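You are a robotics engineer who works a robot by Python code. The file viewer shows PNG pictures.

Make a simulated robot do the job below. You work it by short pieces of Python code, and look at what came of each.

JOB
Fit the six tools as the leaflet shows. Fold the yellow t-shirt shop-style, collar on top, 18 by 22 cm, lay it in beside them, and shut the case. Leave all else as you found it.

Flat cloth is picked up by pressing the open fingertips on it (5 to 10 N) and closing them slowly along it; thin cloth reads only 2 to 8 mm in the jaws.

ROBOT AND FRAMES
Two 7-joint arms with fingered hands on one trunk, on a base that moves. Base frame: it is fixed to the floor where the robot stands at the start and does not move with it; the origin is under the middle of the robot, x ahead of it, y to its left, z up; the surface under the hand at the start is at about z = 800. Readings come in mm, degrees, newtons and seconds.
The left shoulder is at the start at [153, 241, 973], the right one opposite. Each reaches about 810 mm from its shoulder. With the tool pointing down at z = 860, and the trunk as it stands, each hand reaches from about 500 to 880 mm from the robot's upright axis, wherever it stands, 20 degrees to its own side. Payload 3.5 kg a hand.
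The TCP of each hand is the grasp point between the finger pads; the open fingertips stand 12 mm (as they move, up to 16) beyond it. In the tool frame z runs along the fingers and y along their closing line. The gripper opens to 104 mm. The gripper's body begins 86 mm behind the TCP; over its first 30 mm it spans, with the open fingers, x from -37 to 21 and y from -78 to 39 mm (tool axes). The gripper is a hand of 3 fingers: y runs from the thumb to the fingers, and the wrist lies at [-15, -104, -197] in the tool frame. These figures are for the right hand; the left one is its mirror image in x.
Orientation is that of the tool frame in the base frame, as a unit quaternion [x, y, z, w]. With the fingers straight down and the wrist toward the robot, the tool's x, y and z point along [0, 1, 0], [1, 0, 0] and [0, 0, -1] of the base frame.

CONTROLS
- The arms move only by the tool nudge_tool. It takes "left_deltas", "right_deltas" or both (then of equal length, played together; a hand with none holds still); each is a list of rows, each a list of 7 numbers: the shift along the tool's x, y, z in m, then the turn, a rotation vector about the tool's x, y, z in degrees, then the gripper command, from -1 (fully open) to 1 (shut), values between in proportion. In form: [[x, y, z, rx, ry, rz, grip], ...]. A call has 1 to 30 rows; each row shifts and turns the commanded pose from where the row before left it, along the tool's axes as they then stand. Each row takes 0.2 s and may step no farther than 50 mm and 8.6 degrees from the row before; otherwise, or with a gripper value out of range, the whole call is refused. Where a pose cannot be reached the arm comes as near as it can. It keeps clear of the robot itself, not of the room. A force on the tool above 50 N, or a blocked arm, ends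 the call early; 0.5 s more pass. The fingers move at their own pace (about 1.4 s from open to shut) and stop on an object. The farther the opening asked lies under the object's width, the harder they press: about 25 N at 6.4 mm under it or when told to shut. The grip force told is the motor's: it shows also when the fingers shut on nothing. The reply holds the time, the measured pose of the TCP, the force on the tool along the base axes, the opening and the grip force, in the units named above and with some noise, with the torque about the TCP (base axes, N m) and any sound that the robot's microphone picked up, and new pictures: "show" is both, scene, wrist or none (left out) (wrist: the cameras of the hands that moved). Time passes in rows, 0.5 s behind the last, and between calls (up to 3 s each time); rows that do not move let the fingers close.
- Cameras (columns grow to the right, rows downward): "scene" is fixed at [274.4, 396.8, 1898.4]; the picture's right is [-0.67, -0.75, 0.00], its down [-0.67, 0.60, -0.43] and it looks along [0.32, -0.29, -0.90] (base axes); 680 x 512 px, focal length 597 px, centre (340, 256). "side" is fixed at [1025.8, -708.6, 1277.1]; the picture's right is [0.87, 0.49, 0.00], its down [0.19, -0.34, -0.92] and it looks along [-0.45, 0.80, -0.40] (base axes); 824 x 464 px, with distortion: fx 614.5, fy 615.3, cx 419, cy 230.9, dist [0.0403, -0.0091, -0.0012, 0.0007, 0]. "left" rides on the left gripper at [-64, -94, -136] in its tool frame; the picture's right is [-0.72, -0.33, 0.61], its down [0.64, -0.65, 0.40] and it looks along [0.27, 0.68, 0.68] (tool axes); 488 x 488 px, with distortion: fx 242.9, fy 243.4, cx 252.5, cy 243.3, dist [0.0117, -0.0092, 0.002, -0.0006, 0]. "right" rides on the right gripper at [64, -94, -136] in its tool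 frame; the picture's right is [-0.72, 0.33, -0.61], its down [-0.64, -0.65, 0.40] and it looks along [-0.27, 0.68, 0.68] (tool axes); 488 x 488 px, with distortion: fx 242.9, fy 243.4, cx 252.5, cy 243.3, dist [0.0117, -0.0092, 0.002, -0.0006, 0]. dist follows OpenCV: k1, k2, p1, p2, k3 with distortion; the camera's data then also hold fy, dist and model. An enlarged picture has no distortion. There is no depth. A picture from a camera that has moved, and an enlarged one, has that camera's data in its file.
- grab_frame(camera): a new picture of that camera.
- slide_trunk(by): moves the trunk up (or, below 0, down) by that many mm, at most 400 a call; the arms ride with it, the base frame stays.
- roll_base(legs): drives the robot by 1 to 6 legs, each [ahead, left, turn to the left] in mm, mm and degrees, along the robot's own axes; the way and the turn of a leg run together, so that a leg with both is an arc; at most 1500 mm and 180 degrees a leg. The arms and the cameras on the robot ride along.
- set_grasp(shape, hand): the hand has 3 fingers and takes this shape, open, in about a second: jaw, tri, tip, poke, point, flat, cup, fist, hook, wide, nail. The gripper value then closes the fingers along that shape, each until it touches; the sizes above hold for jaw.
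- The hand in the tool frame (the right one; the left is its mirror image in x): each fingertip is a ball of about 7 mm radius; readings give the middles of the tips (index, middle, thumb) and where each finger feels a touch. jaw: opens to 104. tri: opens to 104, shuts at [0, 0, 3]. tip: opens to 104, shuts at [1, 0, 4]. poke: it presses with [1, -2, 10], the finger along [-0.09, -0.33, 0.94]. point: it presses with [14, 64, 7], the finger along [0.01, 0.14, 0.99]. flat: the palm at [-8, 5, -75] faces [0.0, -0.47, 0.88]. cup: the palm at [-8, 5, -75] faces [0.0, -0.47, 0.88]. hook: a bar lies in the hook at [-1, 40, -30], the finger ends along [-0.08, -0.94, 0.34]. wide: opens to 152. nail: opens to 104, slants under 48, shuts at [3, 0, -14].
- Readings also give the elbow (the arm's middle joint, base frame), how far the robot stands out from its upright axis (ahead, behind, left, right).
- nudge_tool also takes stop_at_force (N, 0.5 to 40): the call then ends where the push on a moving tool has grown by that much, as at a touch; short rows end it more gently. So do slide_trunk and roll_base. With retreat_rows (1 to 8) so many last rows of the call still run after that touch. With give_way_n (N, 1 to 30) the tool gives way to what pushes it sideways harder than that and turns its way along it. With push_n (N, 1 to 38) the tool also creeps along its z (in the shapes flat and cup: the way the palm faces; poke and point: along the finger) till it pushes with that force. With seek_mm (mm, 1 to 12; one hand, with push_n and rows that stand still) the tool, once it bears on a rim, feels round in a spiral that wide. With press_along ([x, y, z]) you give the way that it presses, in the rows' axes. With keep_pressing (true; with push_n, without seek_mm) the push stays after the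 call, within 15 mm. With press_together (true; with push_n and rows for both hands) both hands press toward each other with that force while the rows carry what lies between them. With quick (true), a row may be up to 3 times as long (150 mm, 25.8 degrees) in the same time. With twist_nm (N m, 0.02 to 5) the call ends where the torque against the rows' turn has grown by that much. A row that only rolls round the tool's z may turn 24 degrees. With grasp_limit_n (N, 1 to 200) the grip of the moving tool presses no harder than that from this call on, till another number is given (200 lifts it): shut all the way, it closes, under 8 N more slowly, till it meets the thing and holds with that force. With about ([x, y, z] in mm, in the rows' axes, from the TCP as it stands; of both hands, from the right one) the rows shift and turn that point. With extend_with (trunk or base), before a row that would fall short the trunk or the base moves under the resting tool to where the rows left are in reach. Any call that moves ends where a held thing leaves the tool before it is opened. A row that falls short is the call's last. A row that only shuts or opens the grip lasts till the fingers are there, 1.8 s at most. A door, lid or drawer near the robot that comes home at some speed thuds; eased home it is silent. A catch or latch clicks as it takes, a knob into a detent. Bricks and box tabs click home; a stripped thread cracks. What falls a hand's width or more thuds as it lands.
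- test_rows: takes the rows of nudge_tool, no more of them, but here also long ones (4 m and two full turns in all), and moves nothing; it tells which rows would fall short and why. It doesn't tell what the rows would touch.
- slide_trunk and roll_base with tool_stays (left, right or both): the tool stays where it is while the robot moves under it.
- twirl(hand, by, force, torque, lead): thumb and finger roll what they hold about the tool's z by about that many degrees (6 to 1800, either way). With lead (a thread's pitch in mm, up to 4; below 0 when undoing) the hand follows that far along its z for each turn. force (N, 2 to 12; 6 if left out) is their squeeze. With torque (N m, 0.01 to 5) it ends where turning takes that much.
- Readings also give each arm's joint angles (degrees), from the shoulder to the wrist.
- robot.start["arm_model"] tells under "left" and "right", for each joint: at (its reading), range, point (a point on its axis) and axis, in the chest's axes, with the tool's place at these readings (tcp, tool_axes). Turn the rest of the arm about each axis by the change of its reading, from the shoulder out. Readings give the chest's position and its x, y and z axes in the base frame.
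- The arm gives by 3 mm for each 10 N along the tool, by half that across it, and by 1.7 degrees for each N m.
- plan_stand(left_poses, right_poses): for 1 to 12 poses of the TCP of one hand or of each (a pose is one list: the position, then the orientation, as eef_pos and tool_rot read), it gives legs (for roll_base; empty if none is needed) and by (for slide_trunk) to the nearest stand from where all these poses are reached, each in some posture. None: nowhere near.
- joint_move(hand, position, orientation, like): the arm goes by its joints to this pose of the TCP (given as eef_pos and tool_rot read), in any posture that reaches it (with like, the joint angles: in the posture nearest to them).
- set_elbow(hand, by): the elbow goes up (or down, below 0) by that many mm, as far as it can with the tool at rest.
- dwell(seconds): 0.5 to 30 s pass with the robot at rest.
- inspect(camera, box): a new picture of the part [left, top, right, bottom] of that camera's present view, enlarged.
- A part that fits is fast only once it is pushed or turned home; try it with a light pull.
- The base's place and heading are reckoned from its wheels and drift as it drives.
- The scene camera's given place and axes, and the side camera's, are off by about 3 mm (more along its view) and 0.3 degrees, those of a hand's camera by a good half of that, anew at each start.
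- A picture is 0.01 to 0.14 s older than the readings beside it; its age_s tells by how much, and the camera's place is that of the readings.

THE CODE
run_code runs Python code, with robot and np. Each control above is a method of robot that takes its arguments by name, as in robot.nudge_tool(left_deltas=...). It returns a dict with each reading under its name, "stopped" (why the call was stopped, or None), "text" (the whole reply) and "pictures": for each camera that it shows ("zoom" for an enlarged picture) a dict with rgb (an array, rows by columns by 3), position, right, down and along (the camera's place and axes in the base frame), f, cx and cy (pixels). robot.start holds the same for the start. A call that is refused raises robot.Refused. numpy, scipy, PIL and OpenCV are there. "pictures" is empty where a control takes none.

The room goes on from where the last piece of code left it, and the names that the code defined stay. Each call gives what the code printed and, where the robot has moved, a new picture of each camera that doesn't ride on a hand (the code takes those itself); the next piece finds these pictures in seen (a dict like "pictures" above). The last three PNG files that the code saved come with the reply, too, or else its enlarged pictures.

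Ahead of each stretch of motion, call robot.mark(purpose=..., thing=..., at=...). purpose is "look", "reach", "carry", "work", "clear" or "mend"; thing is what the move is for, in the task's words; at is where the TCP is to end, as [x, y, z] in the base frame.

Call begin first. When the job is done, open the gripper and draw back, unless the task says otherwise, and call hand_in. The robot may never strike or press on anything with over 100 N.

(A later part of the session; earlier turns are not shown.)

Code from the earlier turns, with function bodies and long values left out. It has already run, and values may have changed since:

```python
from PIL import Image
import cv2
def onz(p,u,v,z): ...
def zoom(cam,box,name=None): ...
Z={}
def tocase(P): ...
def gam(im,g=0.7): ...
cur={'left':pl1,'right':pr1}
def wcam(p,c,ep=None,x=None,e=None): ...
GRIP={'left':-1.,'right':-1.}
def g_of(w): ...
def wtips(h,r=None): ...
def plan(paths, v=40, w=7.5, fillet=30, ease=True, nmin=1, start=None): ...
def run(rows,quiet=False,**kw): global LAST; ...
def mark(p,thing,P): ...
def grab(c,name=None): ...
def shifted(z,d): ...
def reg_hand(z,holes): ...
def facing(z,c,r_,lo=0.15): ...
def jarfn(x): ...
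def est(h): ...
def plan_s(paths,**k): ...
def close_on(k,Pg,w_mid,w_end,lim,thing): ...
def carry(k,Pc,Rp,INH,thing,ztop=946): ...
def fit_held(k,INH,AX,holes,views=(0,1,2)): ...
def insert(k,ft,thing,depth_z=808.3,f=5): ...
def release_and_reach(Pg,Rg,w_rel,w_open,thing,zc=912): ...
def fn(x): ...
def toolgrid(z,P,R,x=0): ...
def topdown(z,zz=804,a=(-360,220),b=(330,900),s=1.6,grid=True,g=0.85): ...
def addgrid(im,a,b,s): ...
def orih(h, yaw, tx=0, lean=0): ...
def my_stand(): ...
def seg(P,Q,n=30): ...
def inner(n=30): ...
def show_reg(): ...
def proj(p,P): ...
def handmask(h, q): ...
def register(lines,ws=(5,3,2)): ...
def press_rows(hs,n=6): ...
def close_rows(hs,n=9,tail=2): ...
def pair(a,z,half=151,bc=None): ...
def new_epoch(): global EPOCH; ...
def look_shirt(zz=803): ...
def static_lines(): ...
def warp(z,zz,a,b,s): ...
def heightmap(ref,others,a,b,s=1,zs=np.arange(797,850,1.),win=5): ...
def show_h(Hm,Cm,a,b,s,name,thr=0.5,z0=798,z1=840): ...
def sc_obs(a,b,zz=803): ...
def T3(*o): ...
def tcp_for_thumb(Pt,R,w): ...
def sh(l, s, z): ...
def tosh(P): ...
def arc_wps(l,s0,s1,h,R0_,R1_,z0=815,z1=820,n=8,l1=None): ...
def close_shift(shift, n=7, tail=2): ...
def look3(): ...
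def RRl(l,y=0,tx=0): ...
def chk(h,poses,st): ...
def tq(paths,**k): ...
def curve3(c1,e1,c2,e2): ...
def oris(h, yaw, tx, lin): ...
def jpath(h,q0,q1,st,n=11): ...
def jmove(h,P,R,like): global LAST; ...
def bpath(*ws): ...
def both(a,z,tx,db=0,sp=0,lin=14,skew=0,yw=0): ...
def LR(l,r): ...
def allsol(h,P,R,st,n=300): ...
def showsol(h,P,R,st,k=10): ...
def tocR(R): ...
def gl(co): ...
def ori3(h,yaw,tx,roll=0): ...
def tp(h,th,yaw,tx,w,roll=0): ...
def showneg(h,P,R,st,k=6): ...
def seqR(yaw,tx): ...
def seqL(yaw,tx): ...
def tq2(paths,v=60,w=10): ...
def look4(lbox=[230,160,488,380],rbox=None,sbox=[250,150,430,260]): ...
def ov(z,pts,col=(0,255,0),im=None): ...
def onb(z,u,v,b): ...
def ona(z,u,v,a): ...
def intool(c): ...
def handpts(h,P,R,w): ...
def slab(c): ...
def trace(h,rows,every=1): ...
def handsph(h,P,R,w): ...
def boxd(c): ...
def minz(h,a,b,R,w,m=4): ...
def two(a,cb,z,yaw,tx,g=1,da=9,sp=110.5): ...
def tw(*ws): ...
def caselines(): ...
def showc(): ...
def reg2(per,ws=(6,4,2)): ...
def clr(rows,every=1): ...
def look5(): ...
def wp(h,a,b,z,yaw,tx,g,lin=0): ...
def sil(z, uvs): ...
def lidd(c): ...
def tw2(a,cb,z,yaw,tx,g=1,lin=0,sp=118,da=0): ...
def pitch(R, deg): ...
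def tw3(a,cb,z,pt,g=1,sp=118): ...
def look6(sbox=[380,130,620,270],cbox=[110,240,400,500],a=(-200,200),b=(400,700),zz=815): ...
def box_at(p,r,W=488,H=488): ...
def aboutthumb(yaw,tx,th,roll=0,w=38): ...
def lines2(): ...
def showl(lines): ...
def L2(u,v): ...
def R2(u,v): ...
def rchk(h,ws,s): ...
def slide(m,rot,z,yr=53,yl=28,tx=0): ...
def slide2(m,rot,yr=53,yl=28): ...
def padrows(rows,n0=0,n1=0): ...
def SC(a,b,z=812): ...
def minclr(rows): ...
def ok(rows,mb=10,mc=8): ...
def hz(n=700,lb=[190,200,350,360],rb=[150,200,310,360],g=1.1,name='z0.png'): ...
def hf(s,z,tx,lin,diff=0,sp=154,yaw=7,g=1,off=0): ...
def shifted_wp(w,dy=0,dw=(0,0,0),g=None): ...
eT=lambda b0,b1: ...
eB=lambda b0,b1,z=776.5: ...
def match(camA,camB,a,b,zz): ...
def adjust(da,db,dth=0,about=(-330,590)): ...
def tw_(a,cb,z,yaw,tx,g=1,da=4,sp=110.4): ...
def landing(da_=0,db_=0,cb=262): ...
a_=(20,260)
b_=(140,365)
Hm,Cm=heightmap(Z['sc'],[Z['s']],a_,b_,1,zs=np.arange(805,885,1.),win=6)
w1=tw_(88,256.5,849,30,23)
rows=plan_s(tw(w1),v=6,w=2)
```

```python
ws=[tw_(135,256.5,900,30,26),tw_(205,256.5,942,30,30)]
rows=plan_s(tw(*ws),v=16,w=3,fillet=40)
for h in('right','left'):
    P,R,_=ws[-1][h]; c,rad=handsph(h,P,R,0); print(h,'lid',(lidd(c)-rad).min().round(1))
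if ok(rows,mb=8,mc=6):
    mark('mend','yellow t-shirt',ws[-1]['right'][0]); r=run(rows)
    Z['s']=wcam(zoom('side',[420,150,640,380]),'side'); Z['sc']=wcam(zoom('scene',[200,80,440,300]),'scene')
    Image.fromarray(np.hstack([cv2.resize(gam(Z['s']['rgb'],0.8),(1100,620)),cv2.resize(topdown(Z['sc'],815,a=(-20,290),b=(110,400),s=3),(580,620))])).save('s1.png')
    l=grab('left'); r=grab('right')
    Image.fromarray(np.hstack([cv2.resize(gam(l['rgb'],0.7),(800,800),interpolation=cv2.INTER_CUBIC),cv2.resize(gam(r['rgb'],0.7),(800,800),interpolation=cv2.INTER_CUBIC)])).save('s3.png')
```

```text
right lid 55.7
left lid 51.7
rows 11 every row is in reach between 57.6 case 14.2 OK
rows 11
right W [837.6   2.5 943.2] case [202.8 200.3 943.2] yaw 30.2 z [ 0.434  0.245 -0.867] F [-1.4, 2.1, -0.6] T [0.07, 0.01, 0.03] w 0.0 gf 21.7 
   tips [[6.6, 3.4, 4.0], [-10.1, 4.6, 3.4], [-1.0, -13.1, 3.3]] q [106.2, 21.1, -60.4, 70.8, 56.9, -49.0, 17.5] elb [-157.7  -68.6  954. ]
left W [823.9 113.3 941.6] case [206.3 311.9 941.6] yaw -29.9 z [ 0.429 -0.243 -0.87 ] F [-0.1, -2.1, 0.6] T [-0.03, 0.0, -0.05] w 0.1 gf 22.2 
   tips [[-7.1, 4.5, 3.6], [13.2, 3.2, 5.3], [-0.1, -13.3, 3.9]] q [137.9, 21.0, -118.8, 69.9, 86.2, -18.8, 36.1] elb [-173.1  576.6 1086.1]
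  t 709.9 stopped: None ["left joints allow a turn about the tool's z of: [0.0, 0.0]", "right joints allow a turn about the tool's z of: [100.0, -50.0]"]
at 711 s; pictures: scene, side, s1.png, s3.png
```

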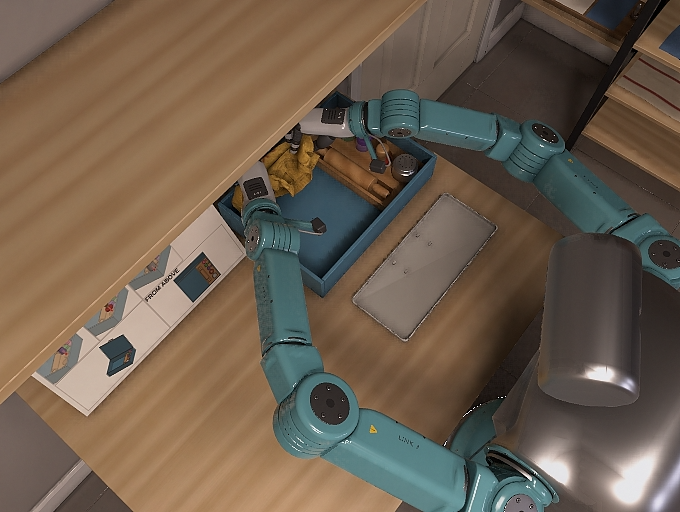

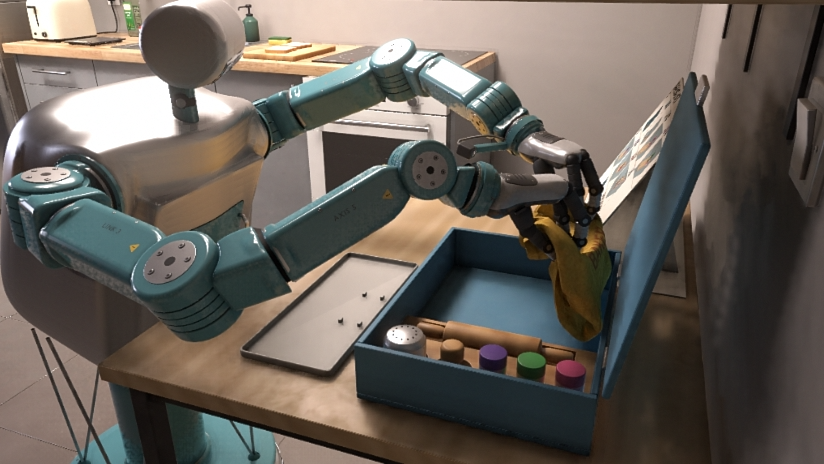

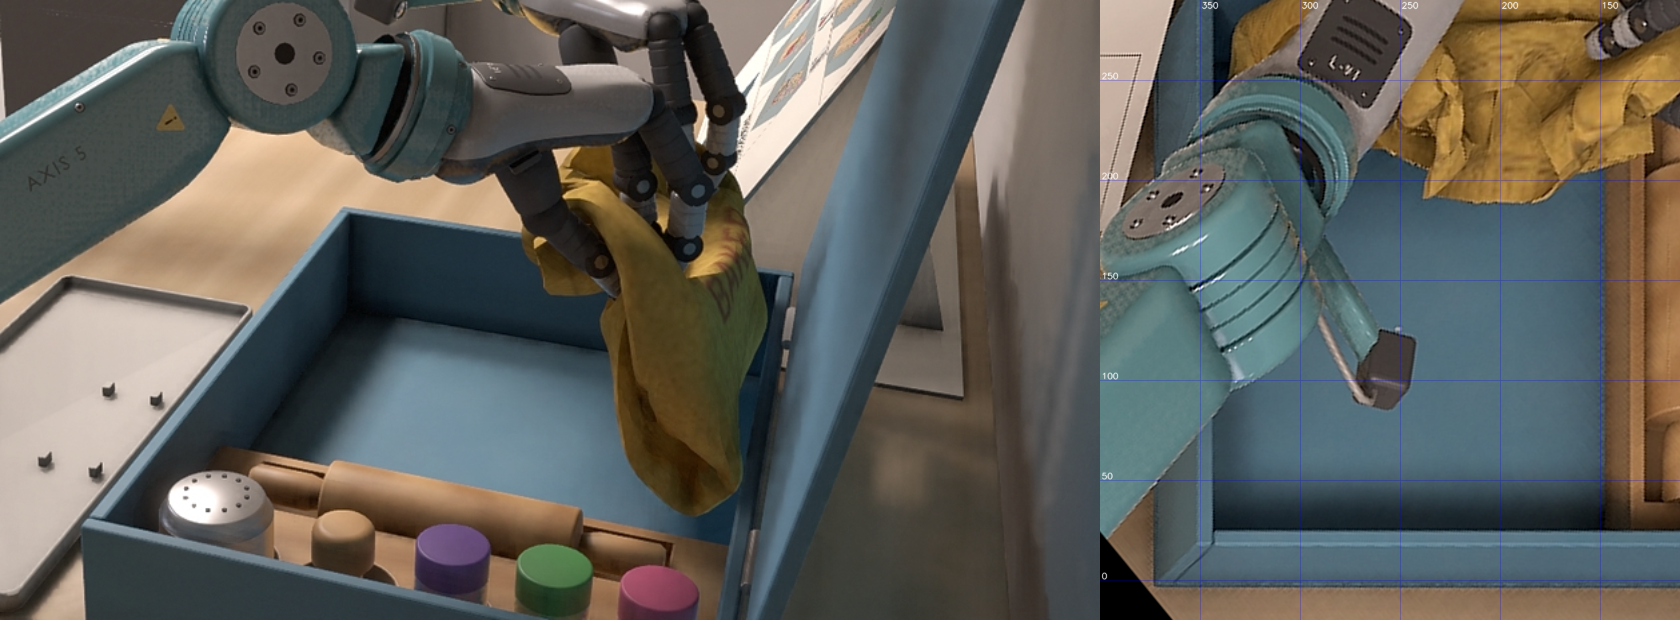

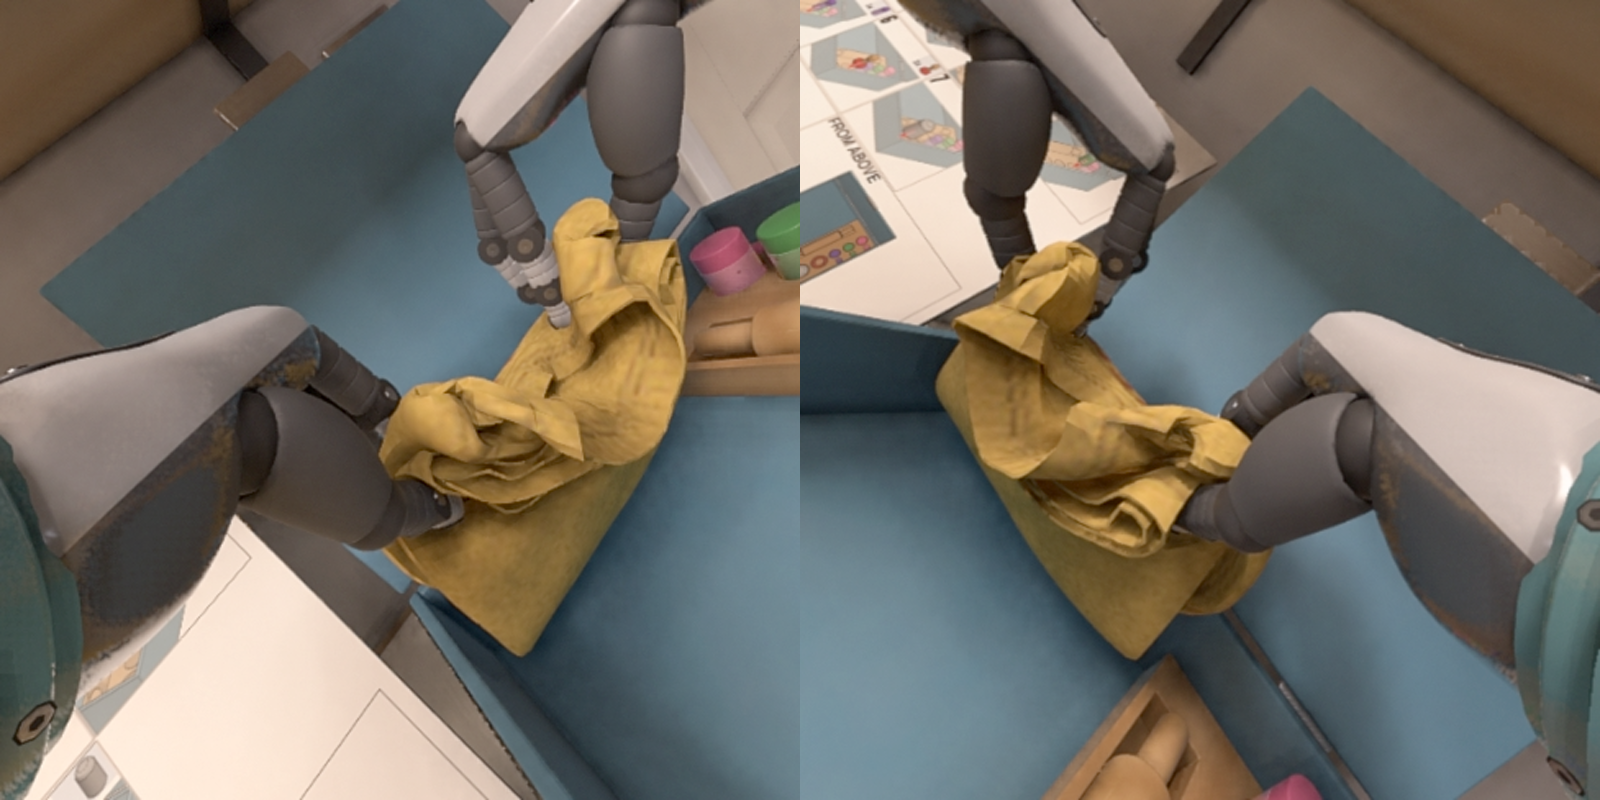

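```python
Z['l']=wcam(cur['left'],'left'); Z['r']=wcam(cur['right'],'right')
s=Z['s']; H_,W_=s['rgb'].shape[:2]; print(W_,H_)
sv=lambda u,v:(s,u*W_/1100,v*H_/620)
hv=lambda q,u,v:(q,u*488/800,v*488/800)
for nm,u,v in[('bot',700,512),('botnear',655,490),('botfar',741,485)]:
    print(nm,[tocase(onb(*sv(u,v),b_)).round(1).tolist() for b_ in(160,170,180)])
print('R corner',T3(sv(690,510),hv(Z['r'],335,657)))
for z_ in(810,820,830): print(z_,'L',tocase(onz(*hv(Z['l'],522,655),z_)).round(1),'R',tocase(onz(*hv(Z['r'],335,657),z_)).round(1),'R corner from L',tocase(onz(*hv(Z['l'],682,385),z_)).round(1),'L corner from R',tocase(onz(*hv(Z['r'],137,378),z_)).round(1))
print('L corner',T3(hv(Z['l'],522,655),hv(Z['r'],137,378)))
```

```text
824 460
bot [[-359.2, 447.0, 837.6], [-358.2, 457.0, 831.3], [-357.0, 466.9, 825.0]]
botnear [[-380.6, 450.4, 844.9], [-379.8, 460.4, 838.6], [-379.1, 470.4, 832.4]]
botfar [[-342.7, 444.5, 856.2], [-341.4, 454.4, 850.1], [-340.1, 464.3, 844.1]]
R corner (array([236.9, 157.5, 835.3]), [4.4, 4.4])
810 L [244.8 347.4 810. ] R [258.3 152.5 810. ] R corner from L [253.2 131.3 810. ] L corner from R [245.2 389.6 810. ]
820 L [235.  346.6 820. ] R [247.6 153.9 820. ] R corner from L [243.  141.1 820. ] L corner from R [235.  379.3 820. ]
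830 L [225.2 345.8 830. ] R [236.8 155.3 830. ] R corner from L [232.8 150.9 830. ] L corner from R [224.9 369.  830. ]
L corner (array([200.5, 343.8, 854.7]), [0.4, 0.4])
at 711 s; pictures: none, as the robot has not moved
```

```python
ws=[tw_(201,256.5,920,30,30),tw_(170,256.5,884,30,29),tw_(126,256.5,846,30,25)]
rows=plan_s(tw(*ws),v=12,w=3,fillet=30)
if ok(rows,mb=8,mc=6):
    mark('carry','yellow t-shirt',ws[-1]['right'][0]); r=run(rows)
    Z['s']=wcam(zoom('side',[440,210,620,350]),'side'); Z['sc']=wcam(zoom('scene',[200,80,440,300]),'scene')
    Image.fromarray(np.hstack([cv2.resize(gam(Z['s']['rgb'],0.8),(1100,620)),cv2.resize(topdown(Z['sc'],826,a=(-20,290),b=(110,400),s=3),(580,620))])).save('s1.png')
    l=grab('left'); r=grab('right')
    Image.fromarray(np.hstack([cv2.resize(gam(l['rgb'],0.8),(800,800),interpolation=cv2.INTER_CUBIC),cv2.resize(gam(r['rgb'],0.8),(800,800),interpolation=cv2.INTER_CUBIC)])).save('s3.png')
```

```text
rows 12 every row is in reach between 58.9 case 9.4 OK
rows 12
right W [759.1  -6.3 846. ] case [124.  203.6 846. ] yaw 29.9 z [ 0.374  0.213 -0.903] F [0.5, 1.9, 0.1] T [0.04, -0.01, 0.01] w 0.0 gf 21.8 
   tips [[6.6, 3.4, 4.0], [-10.1, 4.6, 3.4], [-1.0, -13.1, 3.3]] q [93.6, 30.6, -63.1, 96.3, 42.7, -54.1, 35.3] elb [-185.5 -113.   901.2]
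left W [747.4 101.1 845.1] case [128.8 311.6 845.1] yaw -30.1 z [ 0.371 -0.216 -0.903] F [1.0, -1.2, 0.7] T [-0.04, -0.02, -0.05] w 0.1 gf 21.9 
   tips [[-7.1, 4.5, 3.6], [13.2, 3.2, 5.3], [-0.1, -13.3, 3.9]] q [129.1, 31.6, -112.7, 95.4, 44.2, -30.3, 70.3] elb [-178.6  632.4 1039. ]
  t 713.3 stopped: None ["left joints allow a turn about the tool's z of: [100.0, -140.0]", "right joints allow a turn about the tool's z of: [140.0, -100.0]"]
at 713 s; pictures: scene, side, s1.png, s3.png
```

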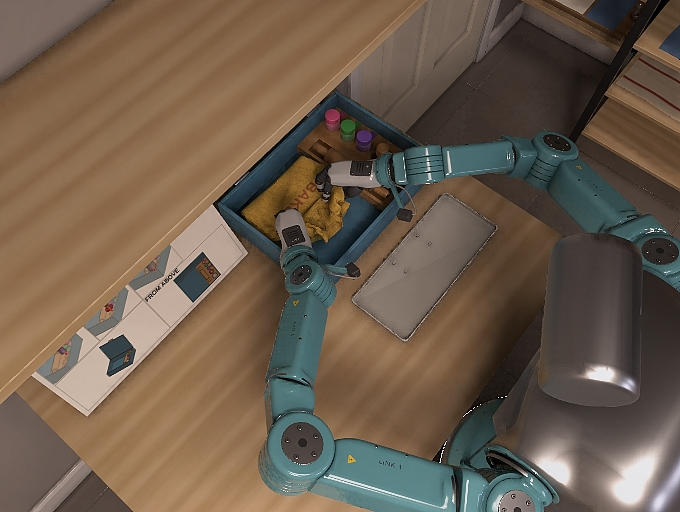

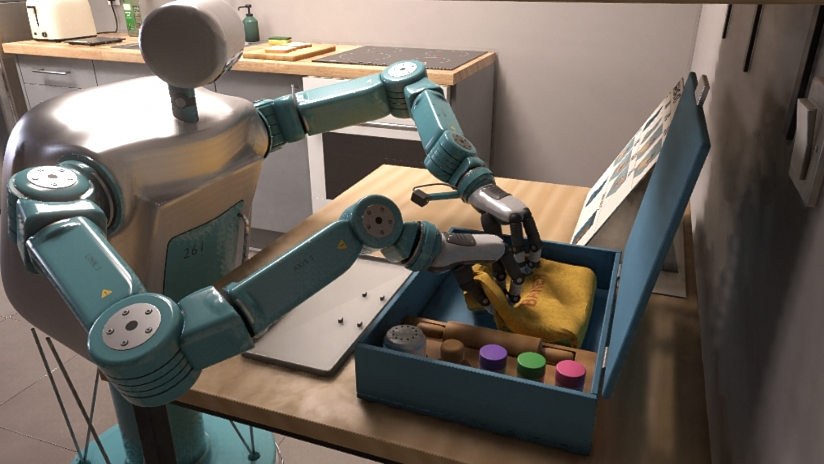

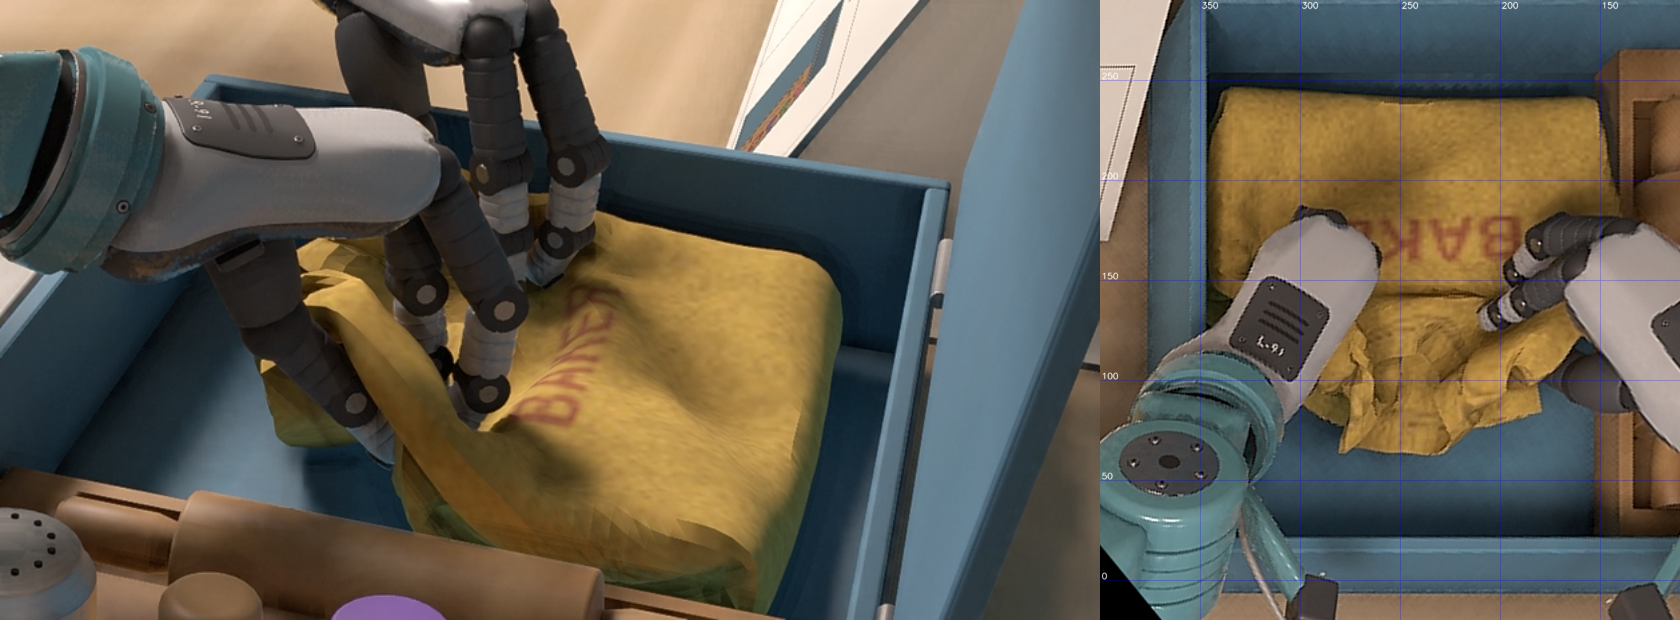

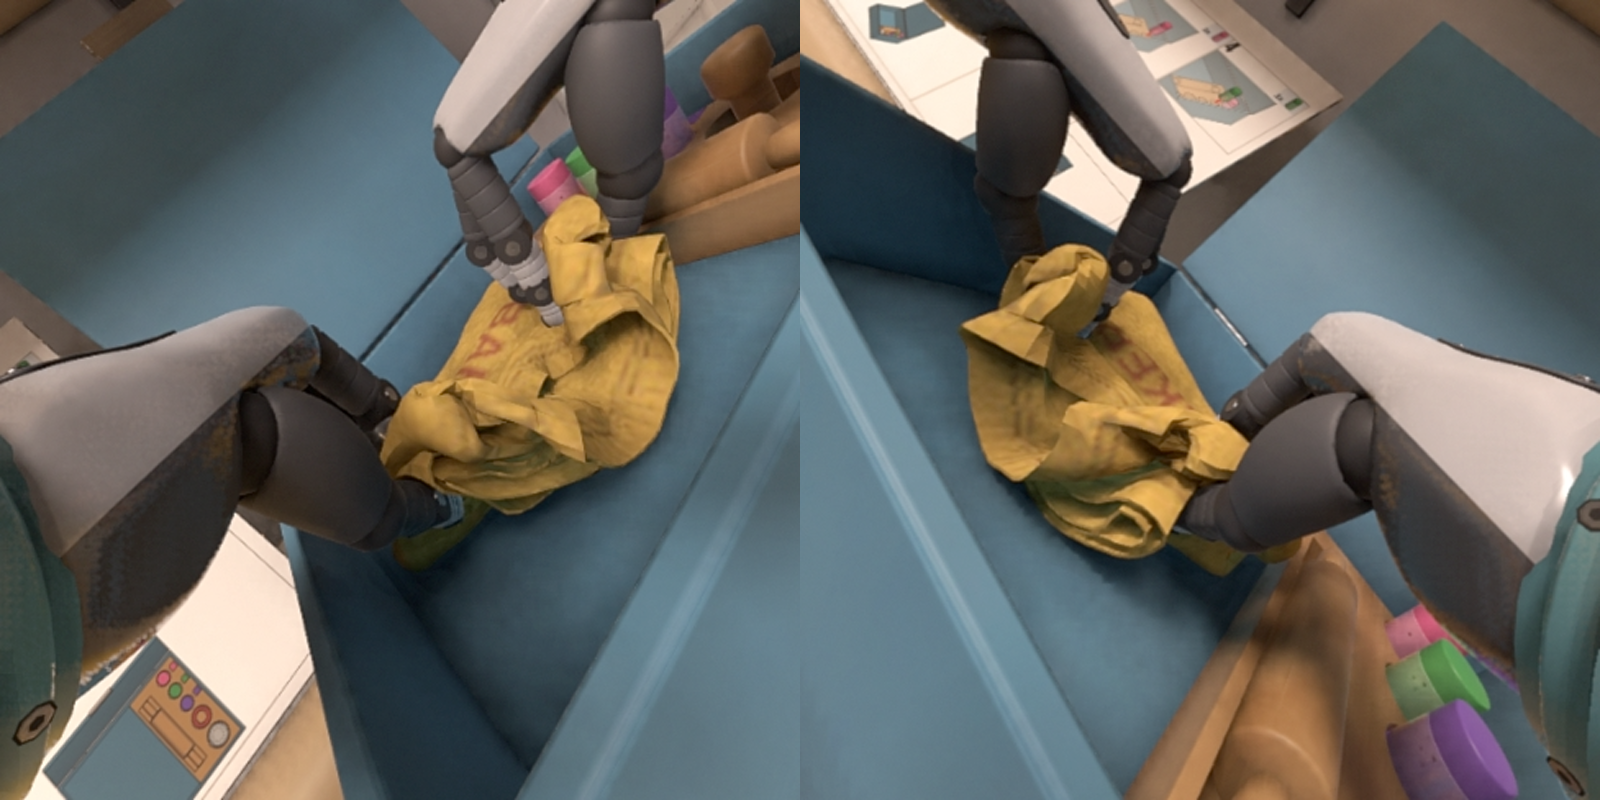

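```python
th={h:tocase(wtips(h)[2]) for h in('right','left')}; print(th)
def thw(da,db,dz,yaw,tx,w): return {h:tp(h,th[h]+np.array([da,db*(1 if h=='left' else -1),dz]),yaw,tx,w) for h in('right','left')}
ws=[thw(-10,0,-1,29,24,26),thw(-38,0,14,27,24,38)]
for w in ws: print({h:tocase(w[h][0]).round(1).tolist() for h in w})
rows=plan_s(tw(*ws),v=7,w=2,fillet=8)
clr(rows,1)
good=ok(rows,mb=8,mc=6)
```

```text
{'right': array([115.4, 197.6, 837.3]), 'left': array([119.8, 316.7, 835.8])}
{'right': [120.8, 206.1, 848.5], 'left': [125.2, 308.2, 847.0]}
{'right': [97.9, 208.1, 865.9], 'left': [102.3, 306.2, 864.4]}
0 r [124.0, 204.0, 847.0] 32.6 l [128.0, 310.0, 846.0] 10.3 between 53
1 r [122.0, 205.0, 848.0] 34.0 l [126.0, 309.0, 847.0] 13.1 between 47
2 r [118.0, 206.0, 851.0] 36.1 l [122.0, 308.0, 849.0] 15.1 between 44
3 r [113.0, 207.0, 854.0] 38.6 l [117.0, 308.0, 853.0] 16.2 between 42
4 r [108.0, 207.0, 858.0] 38.2 l [113.0, 307.0, 857.0] 17.6 between 41
5 r [103.0, 208.0, 862.0] 36.4 l [108.0, 307.0, 860.0] 19.3 between 40
6 r [100.0, 208.0, 865.0] 33.3 l [104.0, 306.0, 863.0] 20.8 between 40
7 r [98.0, 208.0, 866.0] 32.1 l [102.0, 306.0, 864.0] 21.6 between 39
rows 8 every row is in reach between 39.3 case 10.3 OK
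at 713 s; pictures: scene, side
```

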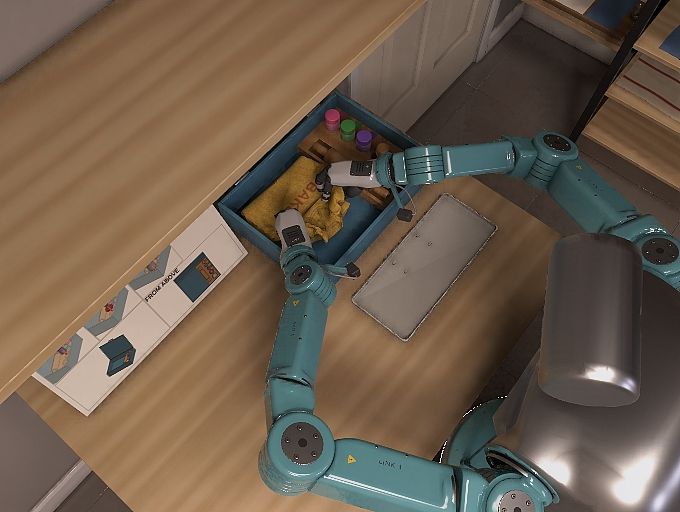

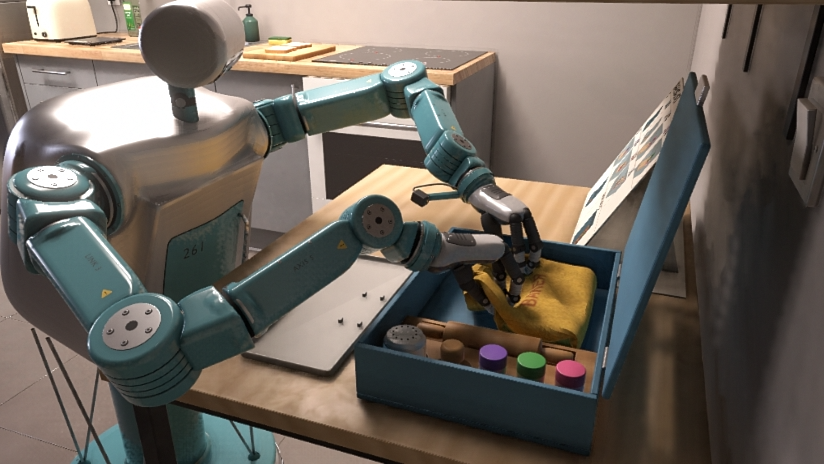

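```python
r1=plan_s(tw(ws[0]),v=2.5,w=1,ease=False,nmin=3)
n1=len(r1['right_deltas'])
for k_ in r1:
    for i,row in enumerate(r1[k_]): row[6]=g_of(26*min(1,(i+1.5)/n1))
st={}
for h in('right','left'): st[h]=ws[0][h][:2]
G_=dict(GRIP); GRIP.update({h:g_of(26) for h in st})
r2=plan(tw(ws[1]),v=8,w=2,start=st); GRIP.update(G_)
rows={k_:r1[k_]+r2[k_] for k_ in r1}
if ok(rows,mb=8,mc=6):
    mark('clear','yellow t-shirt',ws[-1]['right'][0]); r=run(rows)
    Z['s']=wcam(zoom('side',[420,210,620,350]),'side'); Z['sc']=wcam(zoom('scene',[200,80,440,300]),'scene')
    Image.fromarray(np.hstack([cv2.resize(gam(Z['s']['rgb'],0.8),(1100,620)),cv2.resize(topdown(Z['sc'],826,a=(-20,290),b=(110,400),s=3),(580,620))])).save('s1.png')
    l=grab('left'); r=grab('right')
    Image.fromarray(np.hstack([cv2.resize(gam(l['rgb'],0.8),(800,800),interpolation=cv2.INTER_CUBIC),cv2.resize(gam(r['rgb'],0.8),(800,800),interpolation=cv2.INTER_CUBIC)])).save('s3.png')
```

```text
rows 8 every row is in reach between 39.3 case 10.6 OK
rows 8
right W [733.2  -5.4 866.7] case [ 98.5 208.5 866.7] yaw 27.1 z [ 0.356  0.186 -0.916] F [0.5, -0.2, -0.5] T [0.0, -0.01, 0.04] w 36.6 gf 0.1 
   tips [[6.0, 25.5, 3.7], [-10.9, 24.5, 3.8], [-0.6, -26.8, 3.3]] q [95.6, 30.3, -62.1, 102.3, 41.8, -63.3, 41.1] elb [-182.2 -111.1  908.4]
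left W [721.4  93.8 863.6] case [102.1 308.3 863.6] yaw -27.1 z [ 0.364 -0.188 -0.912] F [-0.1, -0.1, 0.8] T [0.0, -0.03, -0.03] w 39.2 gf 0.1 
   tips [[-6.3, 26.2, 3.9], [10.5, 25.9, 4.1], [0.5, -26.3, 1.3]] q [132.4, 32.5, -111.0, 102.2, 45.7, -38.9, 73.5] elb [-185.9  635.4 1055.4]
  t 715.4 stopped: None ["left joints allow a turn about the tool's z of: [20.0, -150.0]", "right joints allow a turn about the tool's z of: [150.0, -120.0]"]
at 715 s; pictures: scene, side, s1.png, s3.png
```

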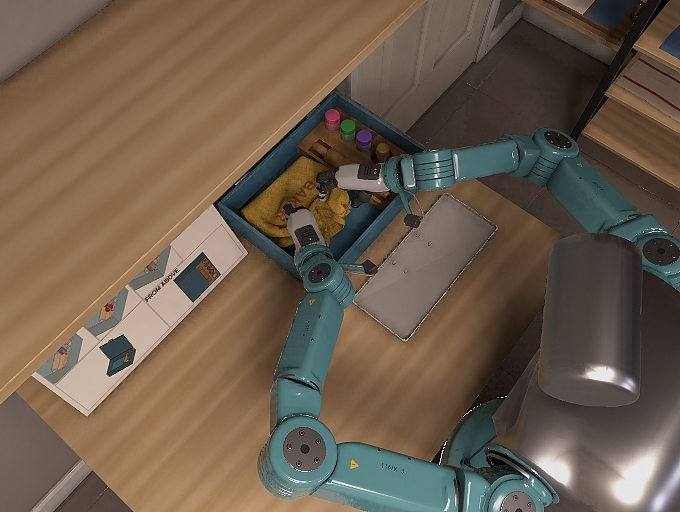

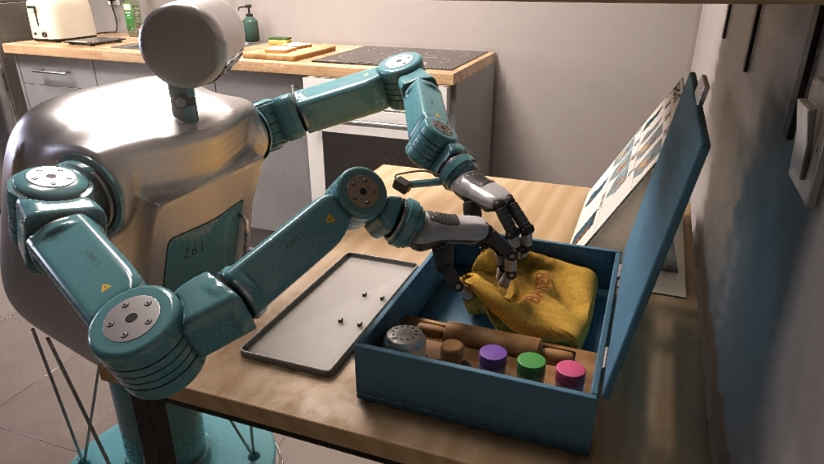

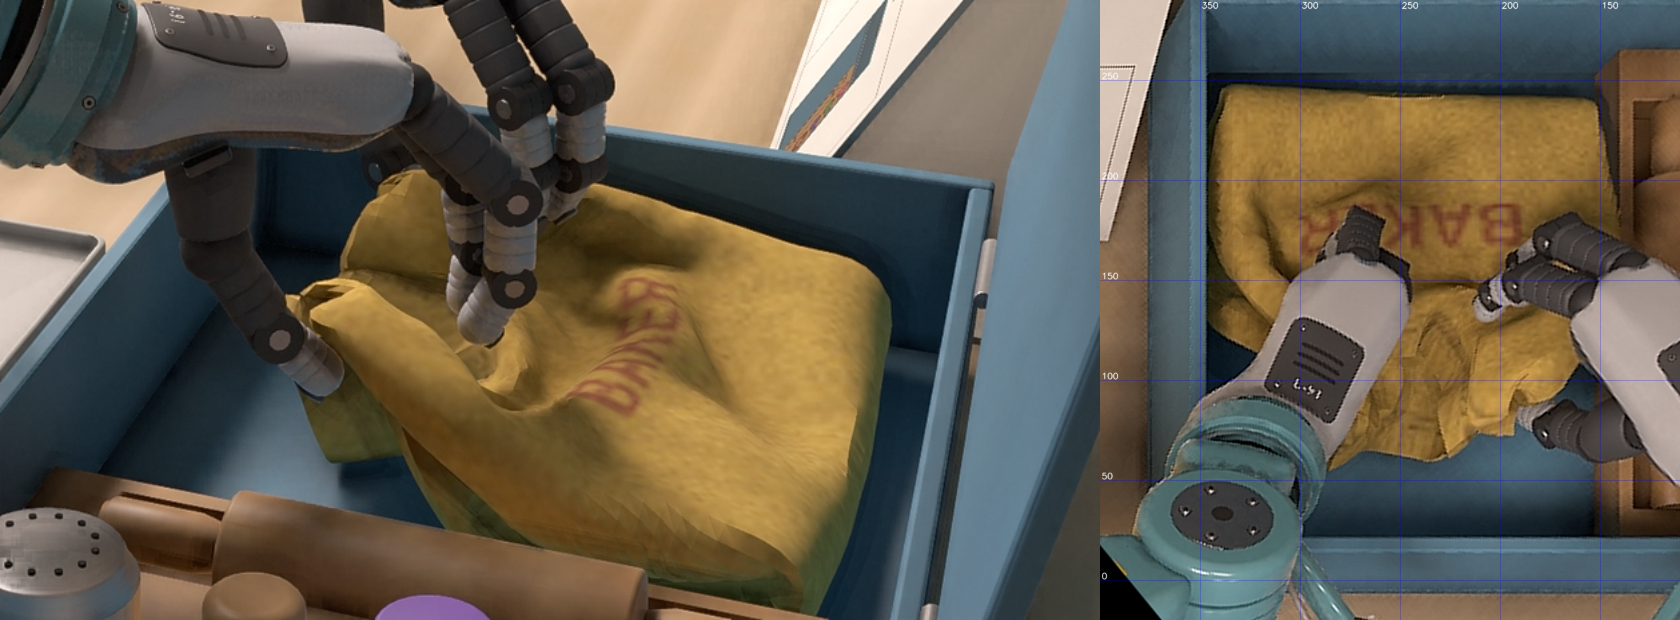

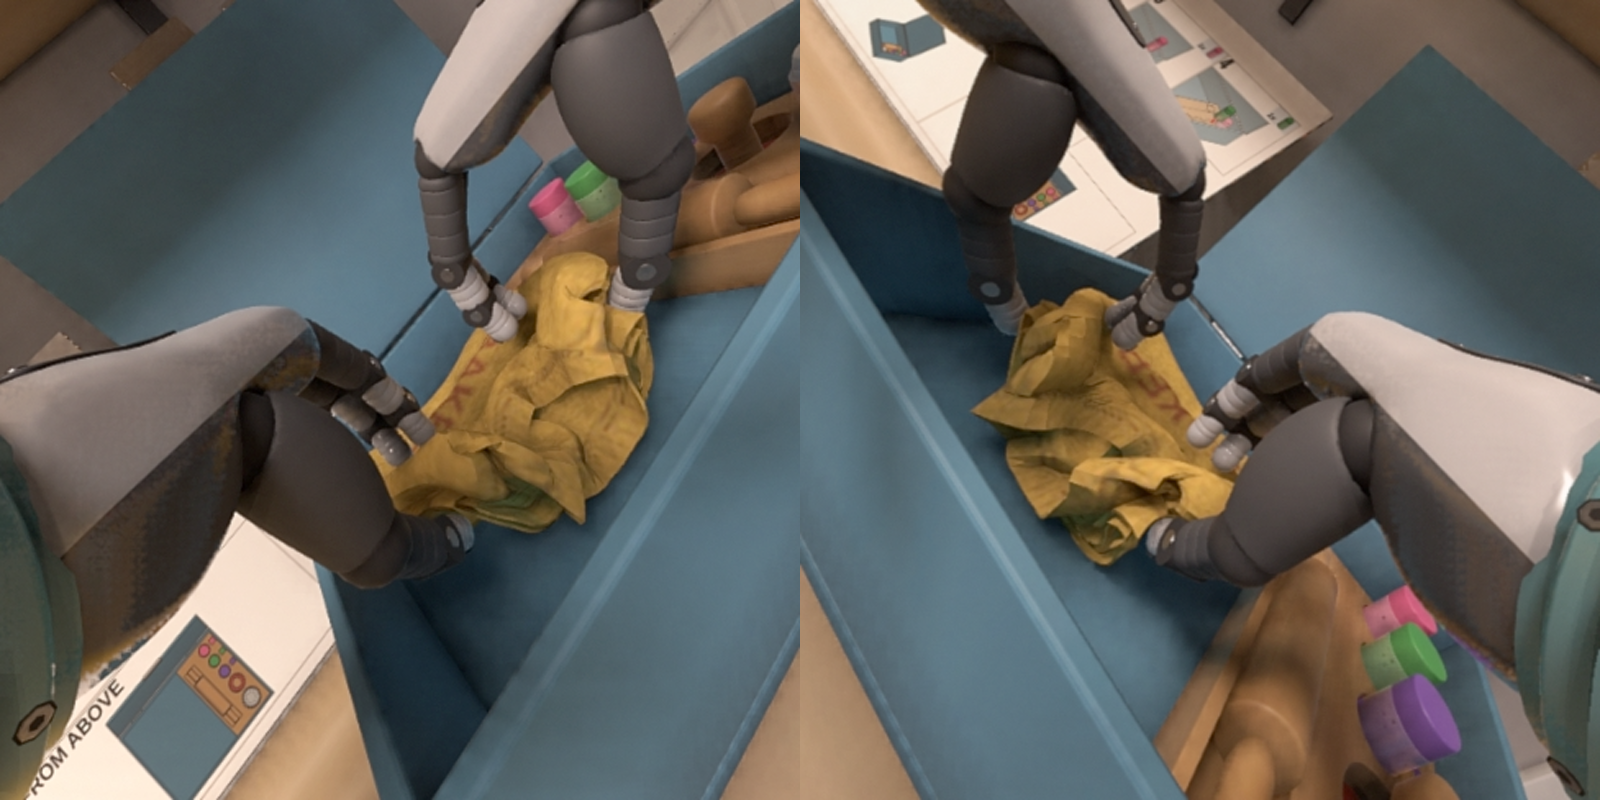

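```python
ws=[thw(-72,4,30,24,20,40),thw(-100,14,62,22,18,44),thw(-125,24,100,22,18,44)]
for w in ws: print({h:tocase(w[h][0]).round(1).tolist() for h in w})
rows=plan_s(tw(*ws),v=14,w=2,fillet=15)
clr(rows,1)
if ok(rows,mb=8,mc=8):
    mark('clear','yellow t-shirt',ws[-1]['right'][0]); r=run(rows)
    Z['s']=wcam(zoom('side',[420,210,620,350]),'side'); Z['sc']=wcam(zoom('scene',[200,80,440,300]),'scene')
    Image.fromarray(np.hstack([cv2.resize(gam(Z['s']['rgb'],0.8),(1100,620)),cv2.resize(topdown(Z['sc'],826,a=(-20,290),b=(110,400),s=3),(580,620))])).save('s1.png')
    l=grab('left'); r=grab('right')
    Image.fromarray(np.hstack([cv2.resize(gam(l['rgb'],0.8),(800,800),interpolation=cv2.INTER_CUBIC),cv2.resize(gam(r['rgb'],0.8),(800,800),interpolation=cv2.INTER_CUBIC)])).save('s3.png')
```

```text
{'right': [66.2, 203.7, 880.6], 'left': [70.6, 310.6, 879.1]}
{'right': [40.7, 193.8, 912.4], 'left': [45.1, 320.5, 910.9]}
{'right': [15.7, 183.8, 950.4], 'left': [20.1, 330.5, 948.9]}
0 r [92.0, 208.0, 869.0] 29.0 l [96.0, 308.0, 867.0] 22.5 between 41
1 r [81.0, 206.0, 874.0] 24.1 l [85.0, 309.0, 872.0] 24.4 between 44
2 r [70.0, 204.0, 880.0] 19.1 l [74.0, 310.0, 878.0] 21.2 between 47
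3 r [61.0, 202.0, 888.0] 14.3 l [65.0, 313.0, 886.0] 17.2 between 52
4 r [53.0, 198.0, 898.0] 13.0 l [57.0, 316.0, 896.0] 16.5 between 58
5 r [45.0, 195.0, 907.0] 14.2 l [49.0, 319.0, 906.0] 15.3 between 61
6 r [38.0, 192.0, 918.0] 22.3 l [42.0, 322.0, 916.0] 21.4 between 65
7 r [30.0, 190.0, 928.0] 32.7 l [35.0, 324.0, 926.0] 31.2 between 71
8 r [24.0, 187.0, 938.0] 43.3 l [28.0, 327.0, 937.0] 41.6 between 76
9 r [18.0, 185.0, 947.0] 52.3 l [22.0, 330.0, 945.0] 50.3 between 81
10 r [16.0, 184.0, 950.0] 56.4 l [20.0, 330.0, 949.0] 54.2 between 83
rows 11 every row is in reach between 41.3 case 13.0 OK
rows 11
right W [656.3 -42.9 949. ] case [ 16.7 183.2 949. ] yaw 21.6 z [ 0.288  0.119 -0.95 ] F [0.6, 0.0, -0.1] T [0.01, 0.03, 0.0] w 42.7 gf 0.1 
   tips [[6.0, 28.6, 3.7], [-10.6, 29.1, 3.8], [0.2, -30.2, 3.9]] q [105.7, 33.1, -56.5, 116.2, 53.0, -86.6, 50.7] elb [-182.1 -127.3  965. ]
left W [638.3 101.  950. ] case [ 21.  328.3 950. ] yaw -21.8 z [ 0.284 -0.11  -0.953] F [-0.6, -0.1, 0.5] T [0.0, -0.02, 0.01] w 43.2 gf 0.0 
   tips [[-6.8, 27.8, 4.8], [11.1, 28.8, 4.7], [-0.2, -29.4, 3.3]] q [148.5, 37.0, -108.0, 114.7, 68.0, -54.0, 69.9] elb [-232.5  655.5 1120.2]
  t 717.9 stopped: None ["left joints allow a turn about the tool's z of: [190.0, -140.0]", "right joints allow a turn about the tool's z of: [160.0, -190.0]"]
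at 718 s; pictures: scene, side, s1.png, s3.png
```

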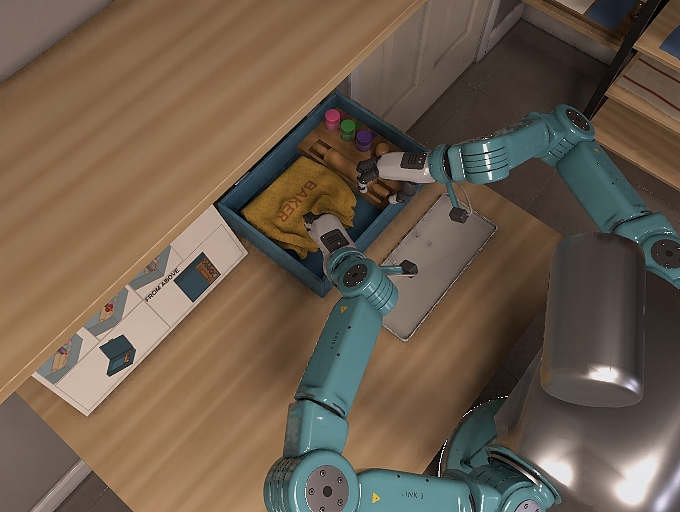

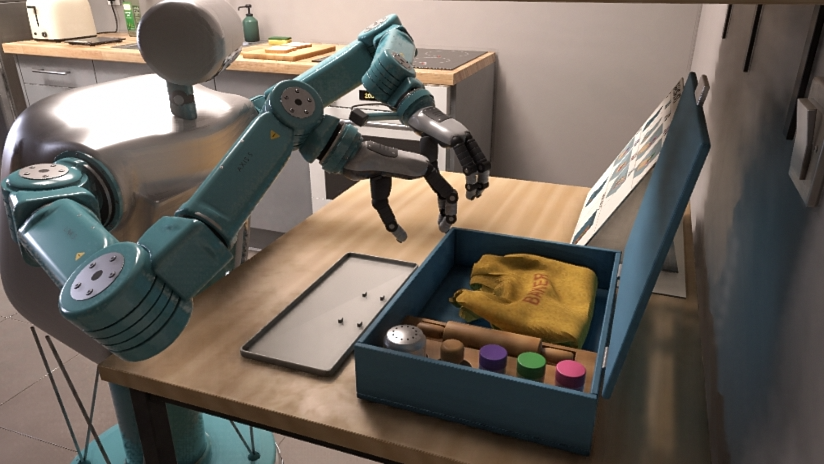

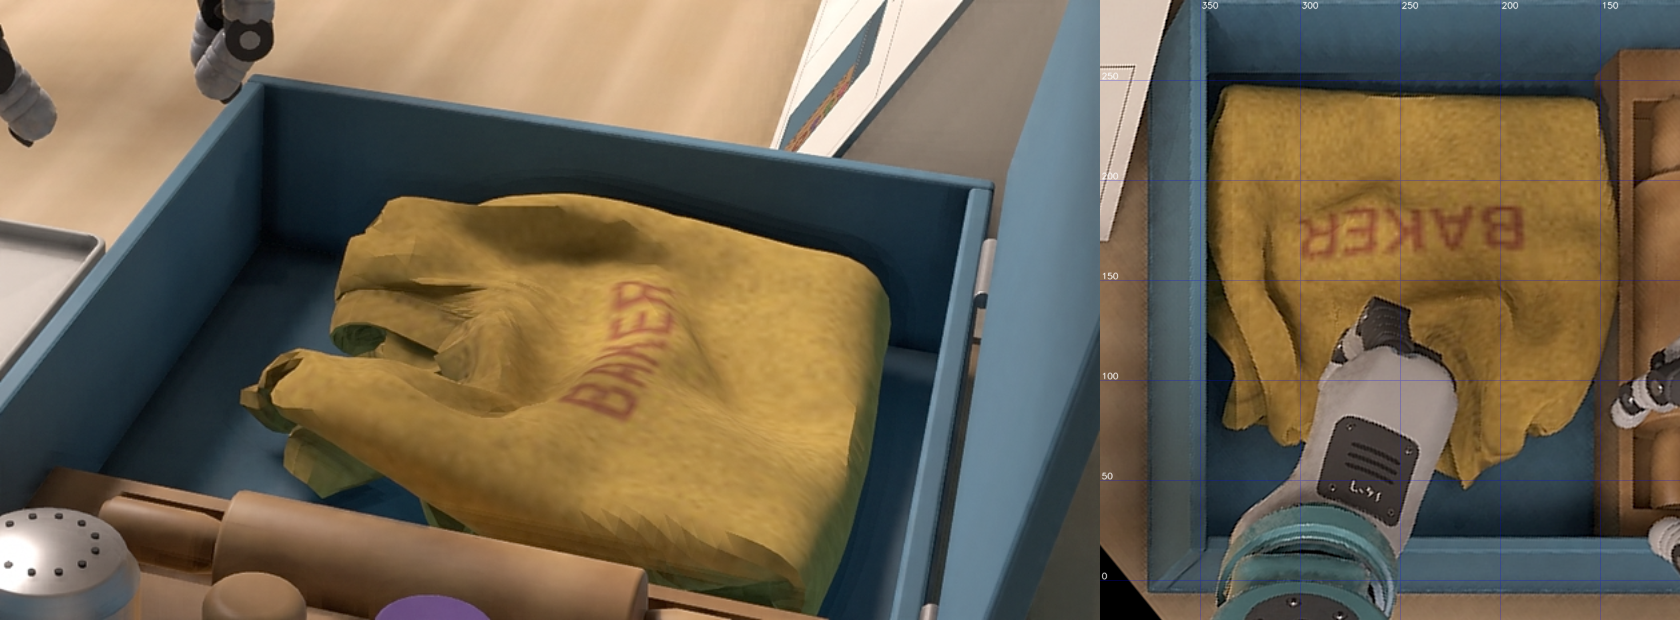

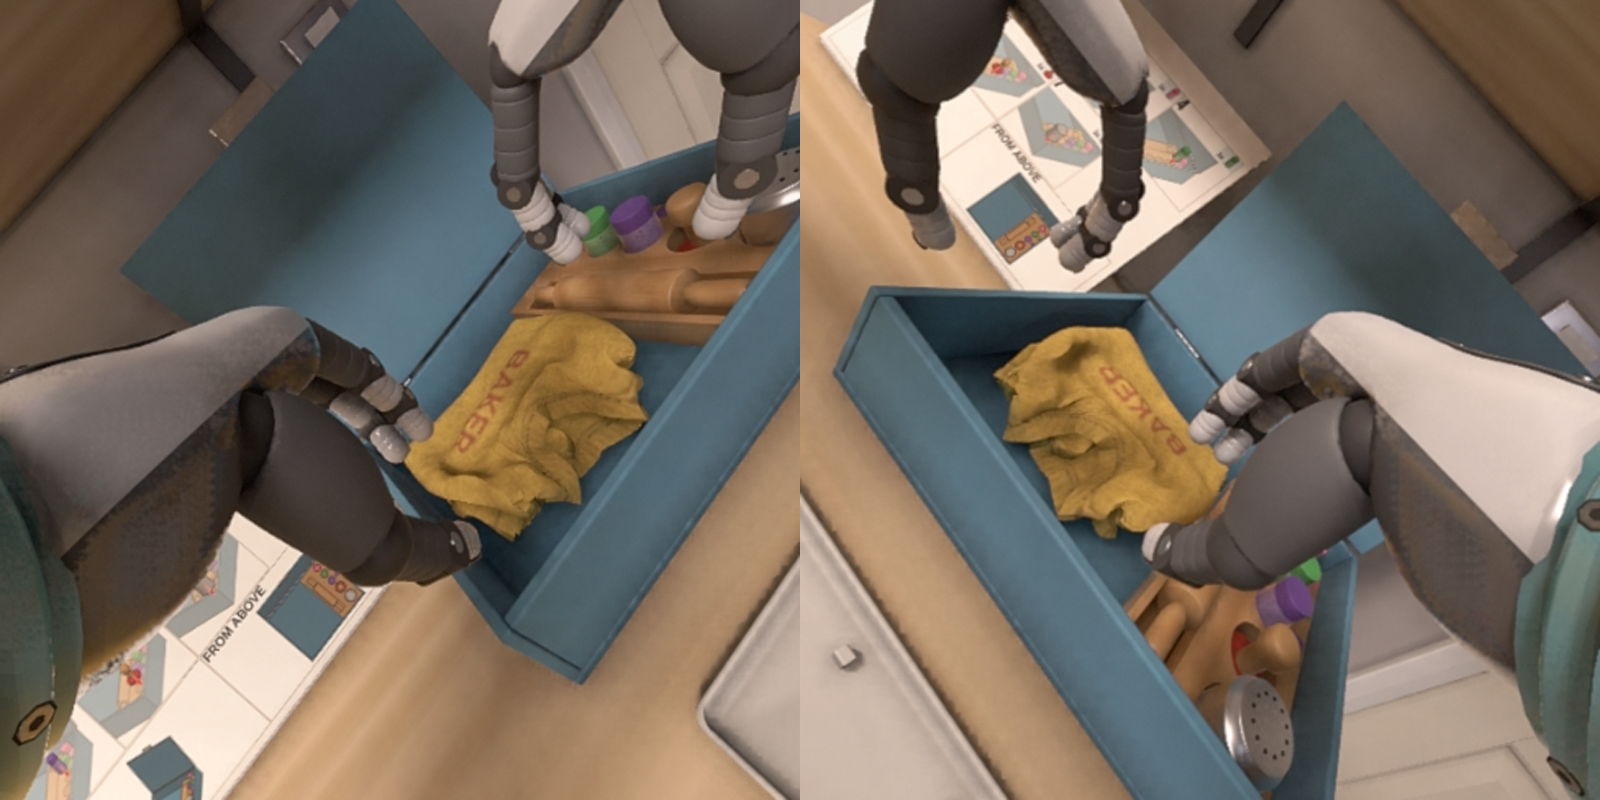

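```python
zl=zoom('left',[235,175,415,355]); zr=zoom('right',[100,175,280,355]); Z['l2']=wcam(zl,'left'); Z['r2']=wcam(zr,'right')
Image.fromarray(np.hstack([cv2.resize(gam(zl['rgb'],0.9),(850,850),interpolation=cv2.INTER_CUBIC),cv2.resize(gam(zr['rgb'],0.9),(850,850),interpolation=cv2.INTER_CUBIC)])).save('s1.png')
Z['sc']=wcam(zoom('scene',[230,140,390,280]),'scene'); Z['s']=wcam(zoom('side',[440,235,610,355]),'side')
a_=(10,262);b_=(135,365)
Hm,Cm=heightmap(Z['l2'],[Z['r2'],Z['sc']],a_,b_,1,zs=np.arange(805,880,1.),win=5)
show_h(Hm,Cm,a_,b_,1,'h.png',0.4,805,865)
im=np.array(Image.open('h.png')); im=cv2.resize(im,None,fx=1.6,fy=1.6,interpolation=cv2.INTER_NEAREST)
td=topdown(Z['sc'],835,a=a_,b=b_,s=3.2); td=cv2.resize(td,(im.shape[1],im.shape[0]))
Image.fromarray(np.hstack([im,td])).save('s2.png')
Image.fromarray(cv2.resize(gam(Z['s']['rgb'],0.8),None,fx=1.6,fy=1.6,interpolation=cv2.INTER_CUBIC)).save('s3.png')
```

```text
at 718 s; pictures: h.png, s2.png, s3.png
```

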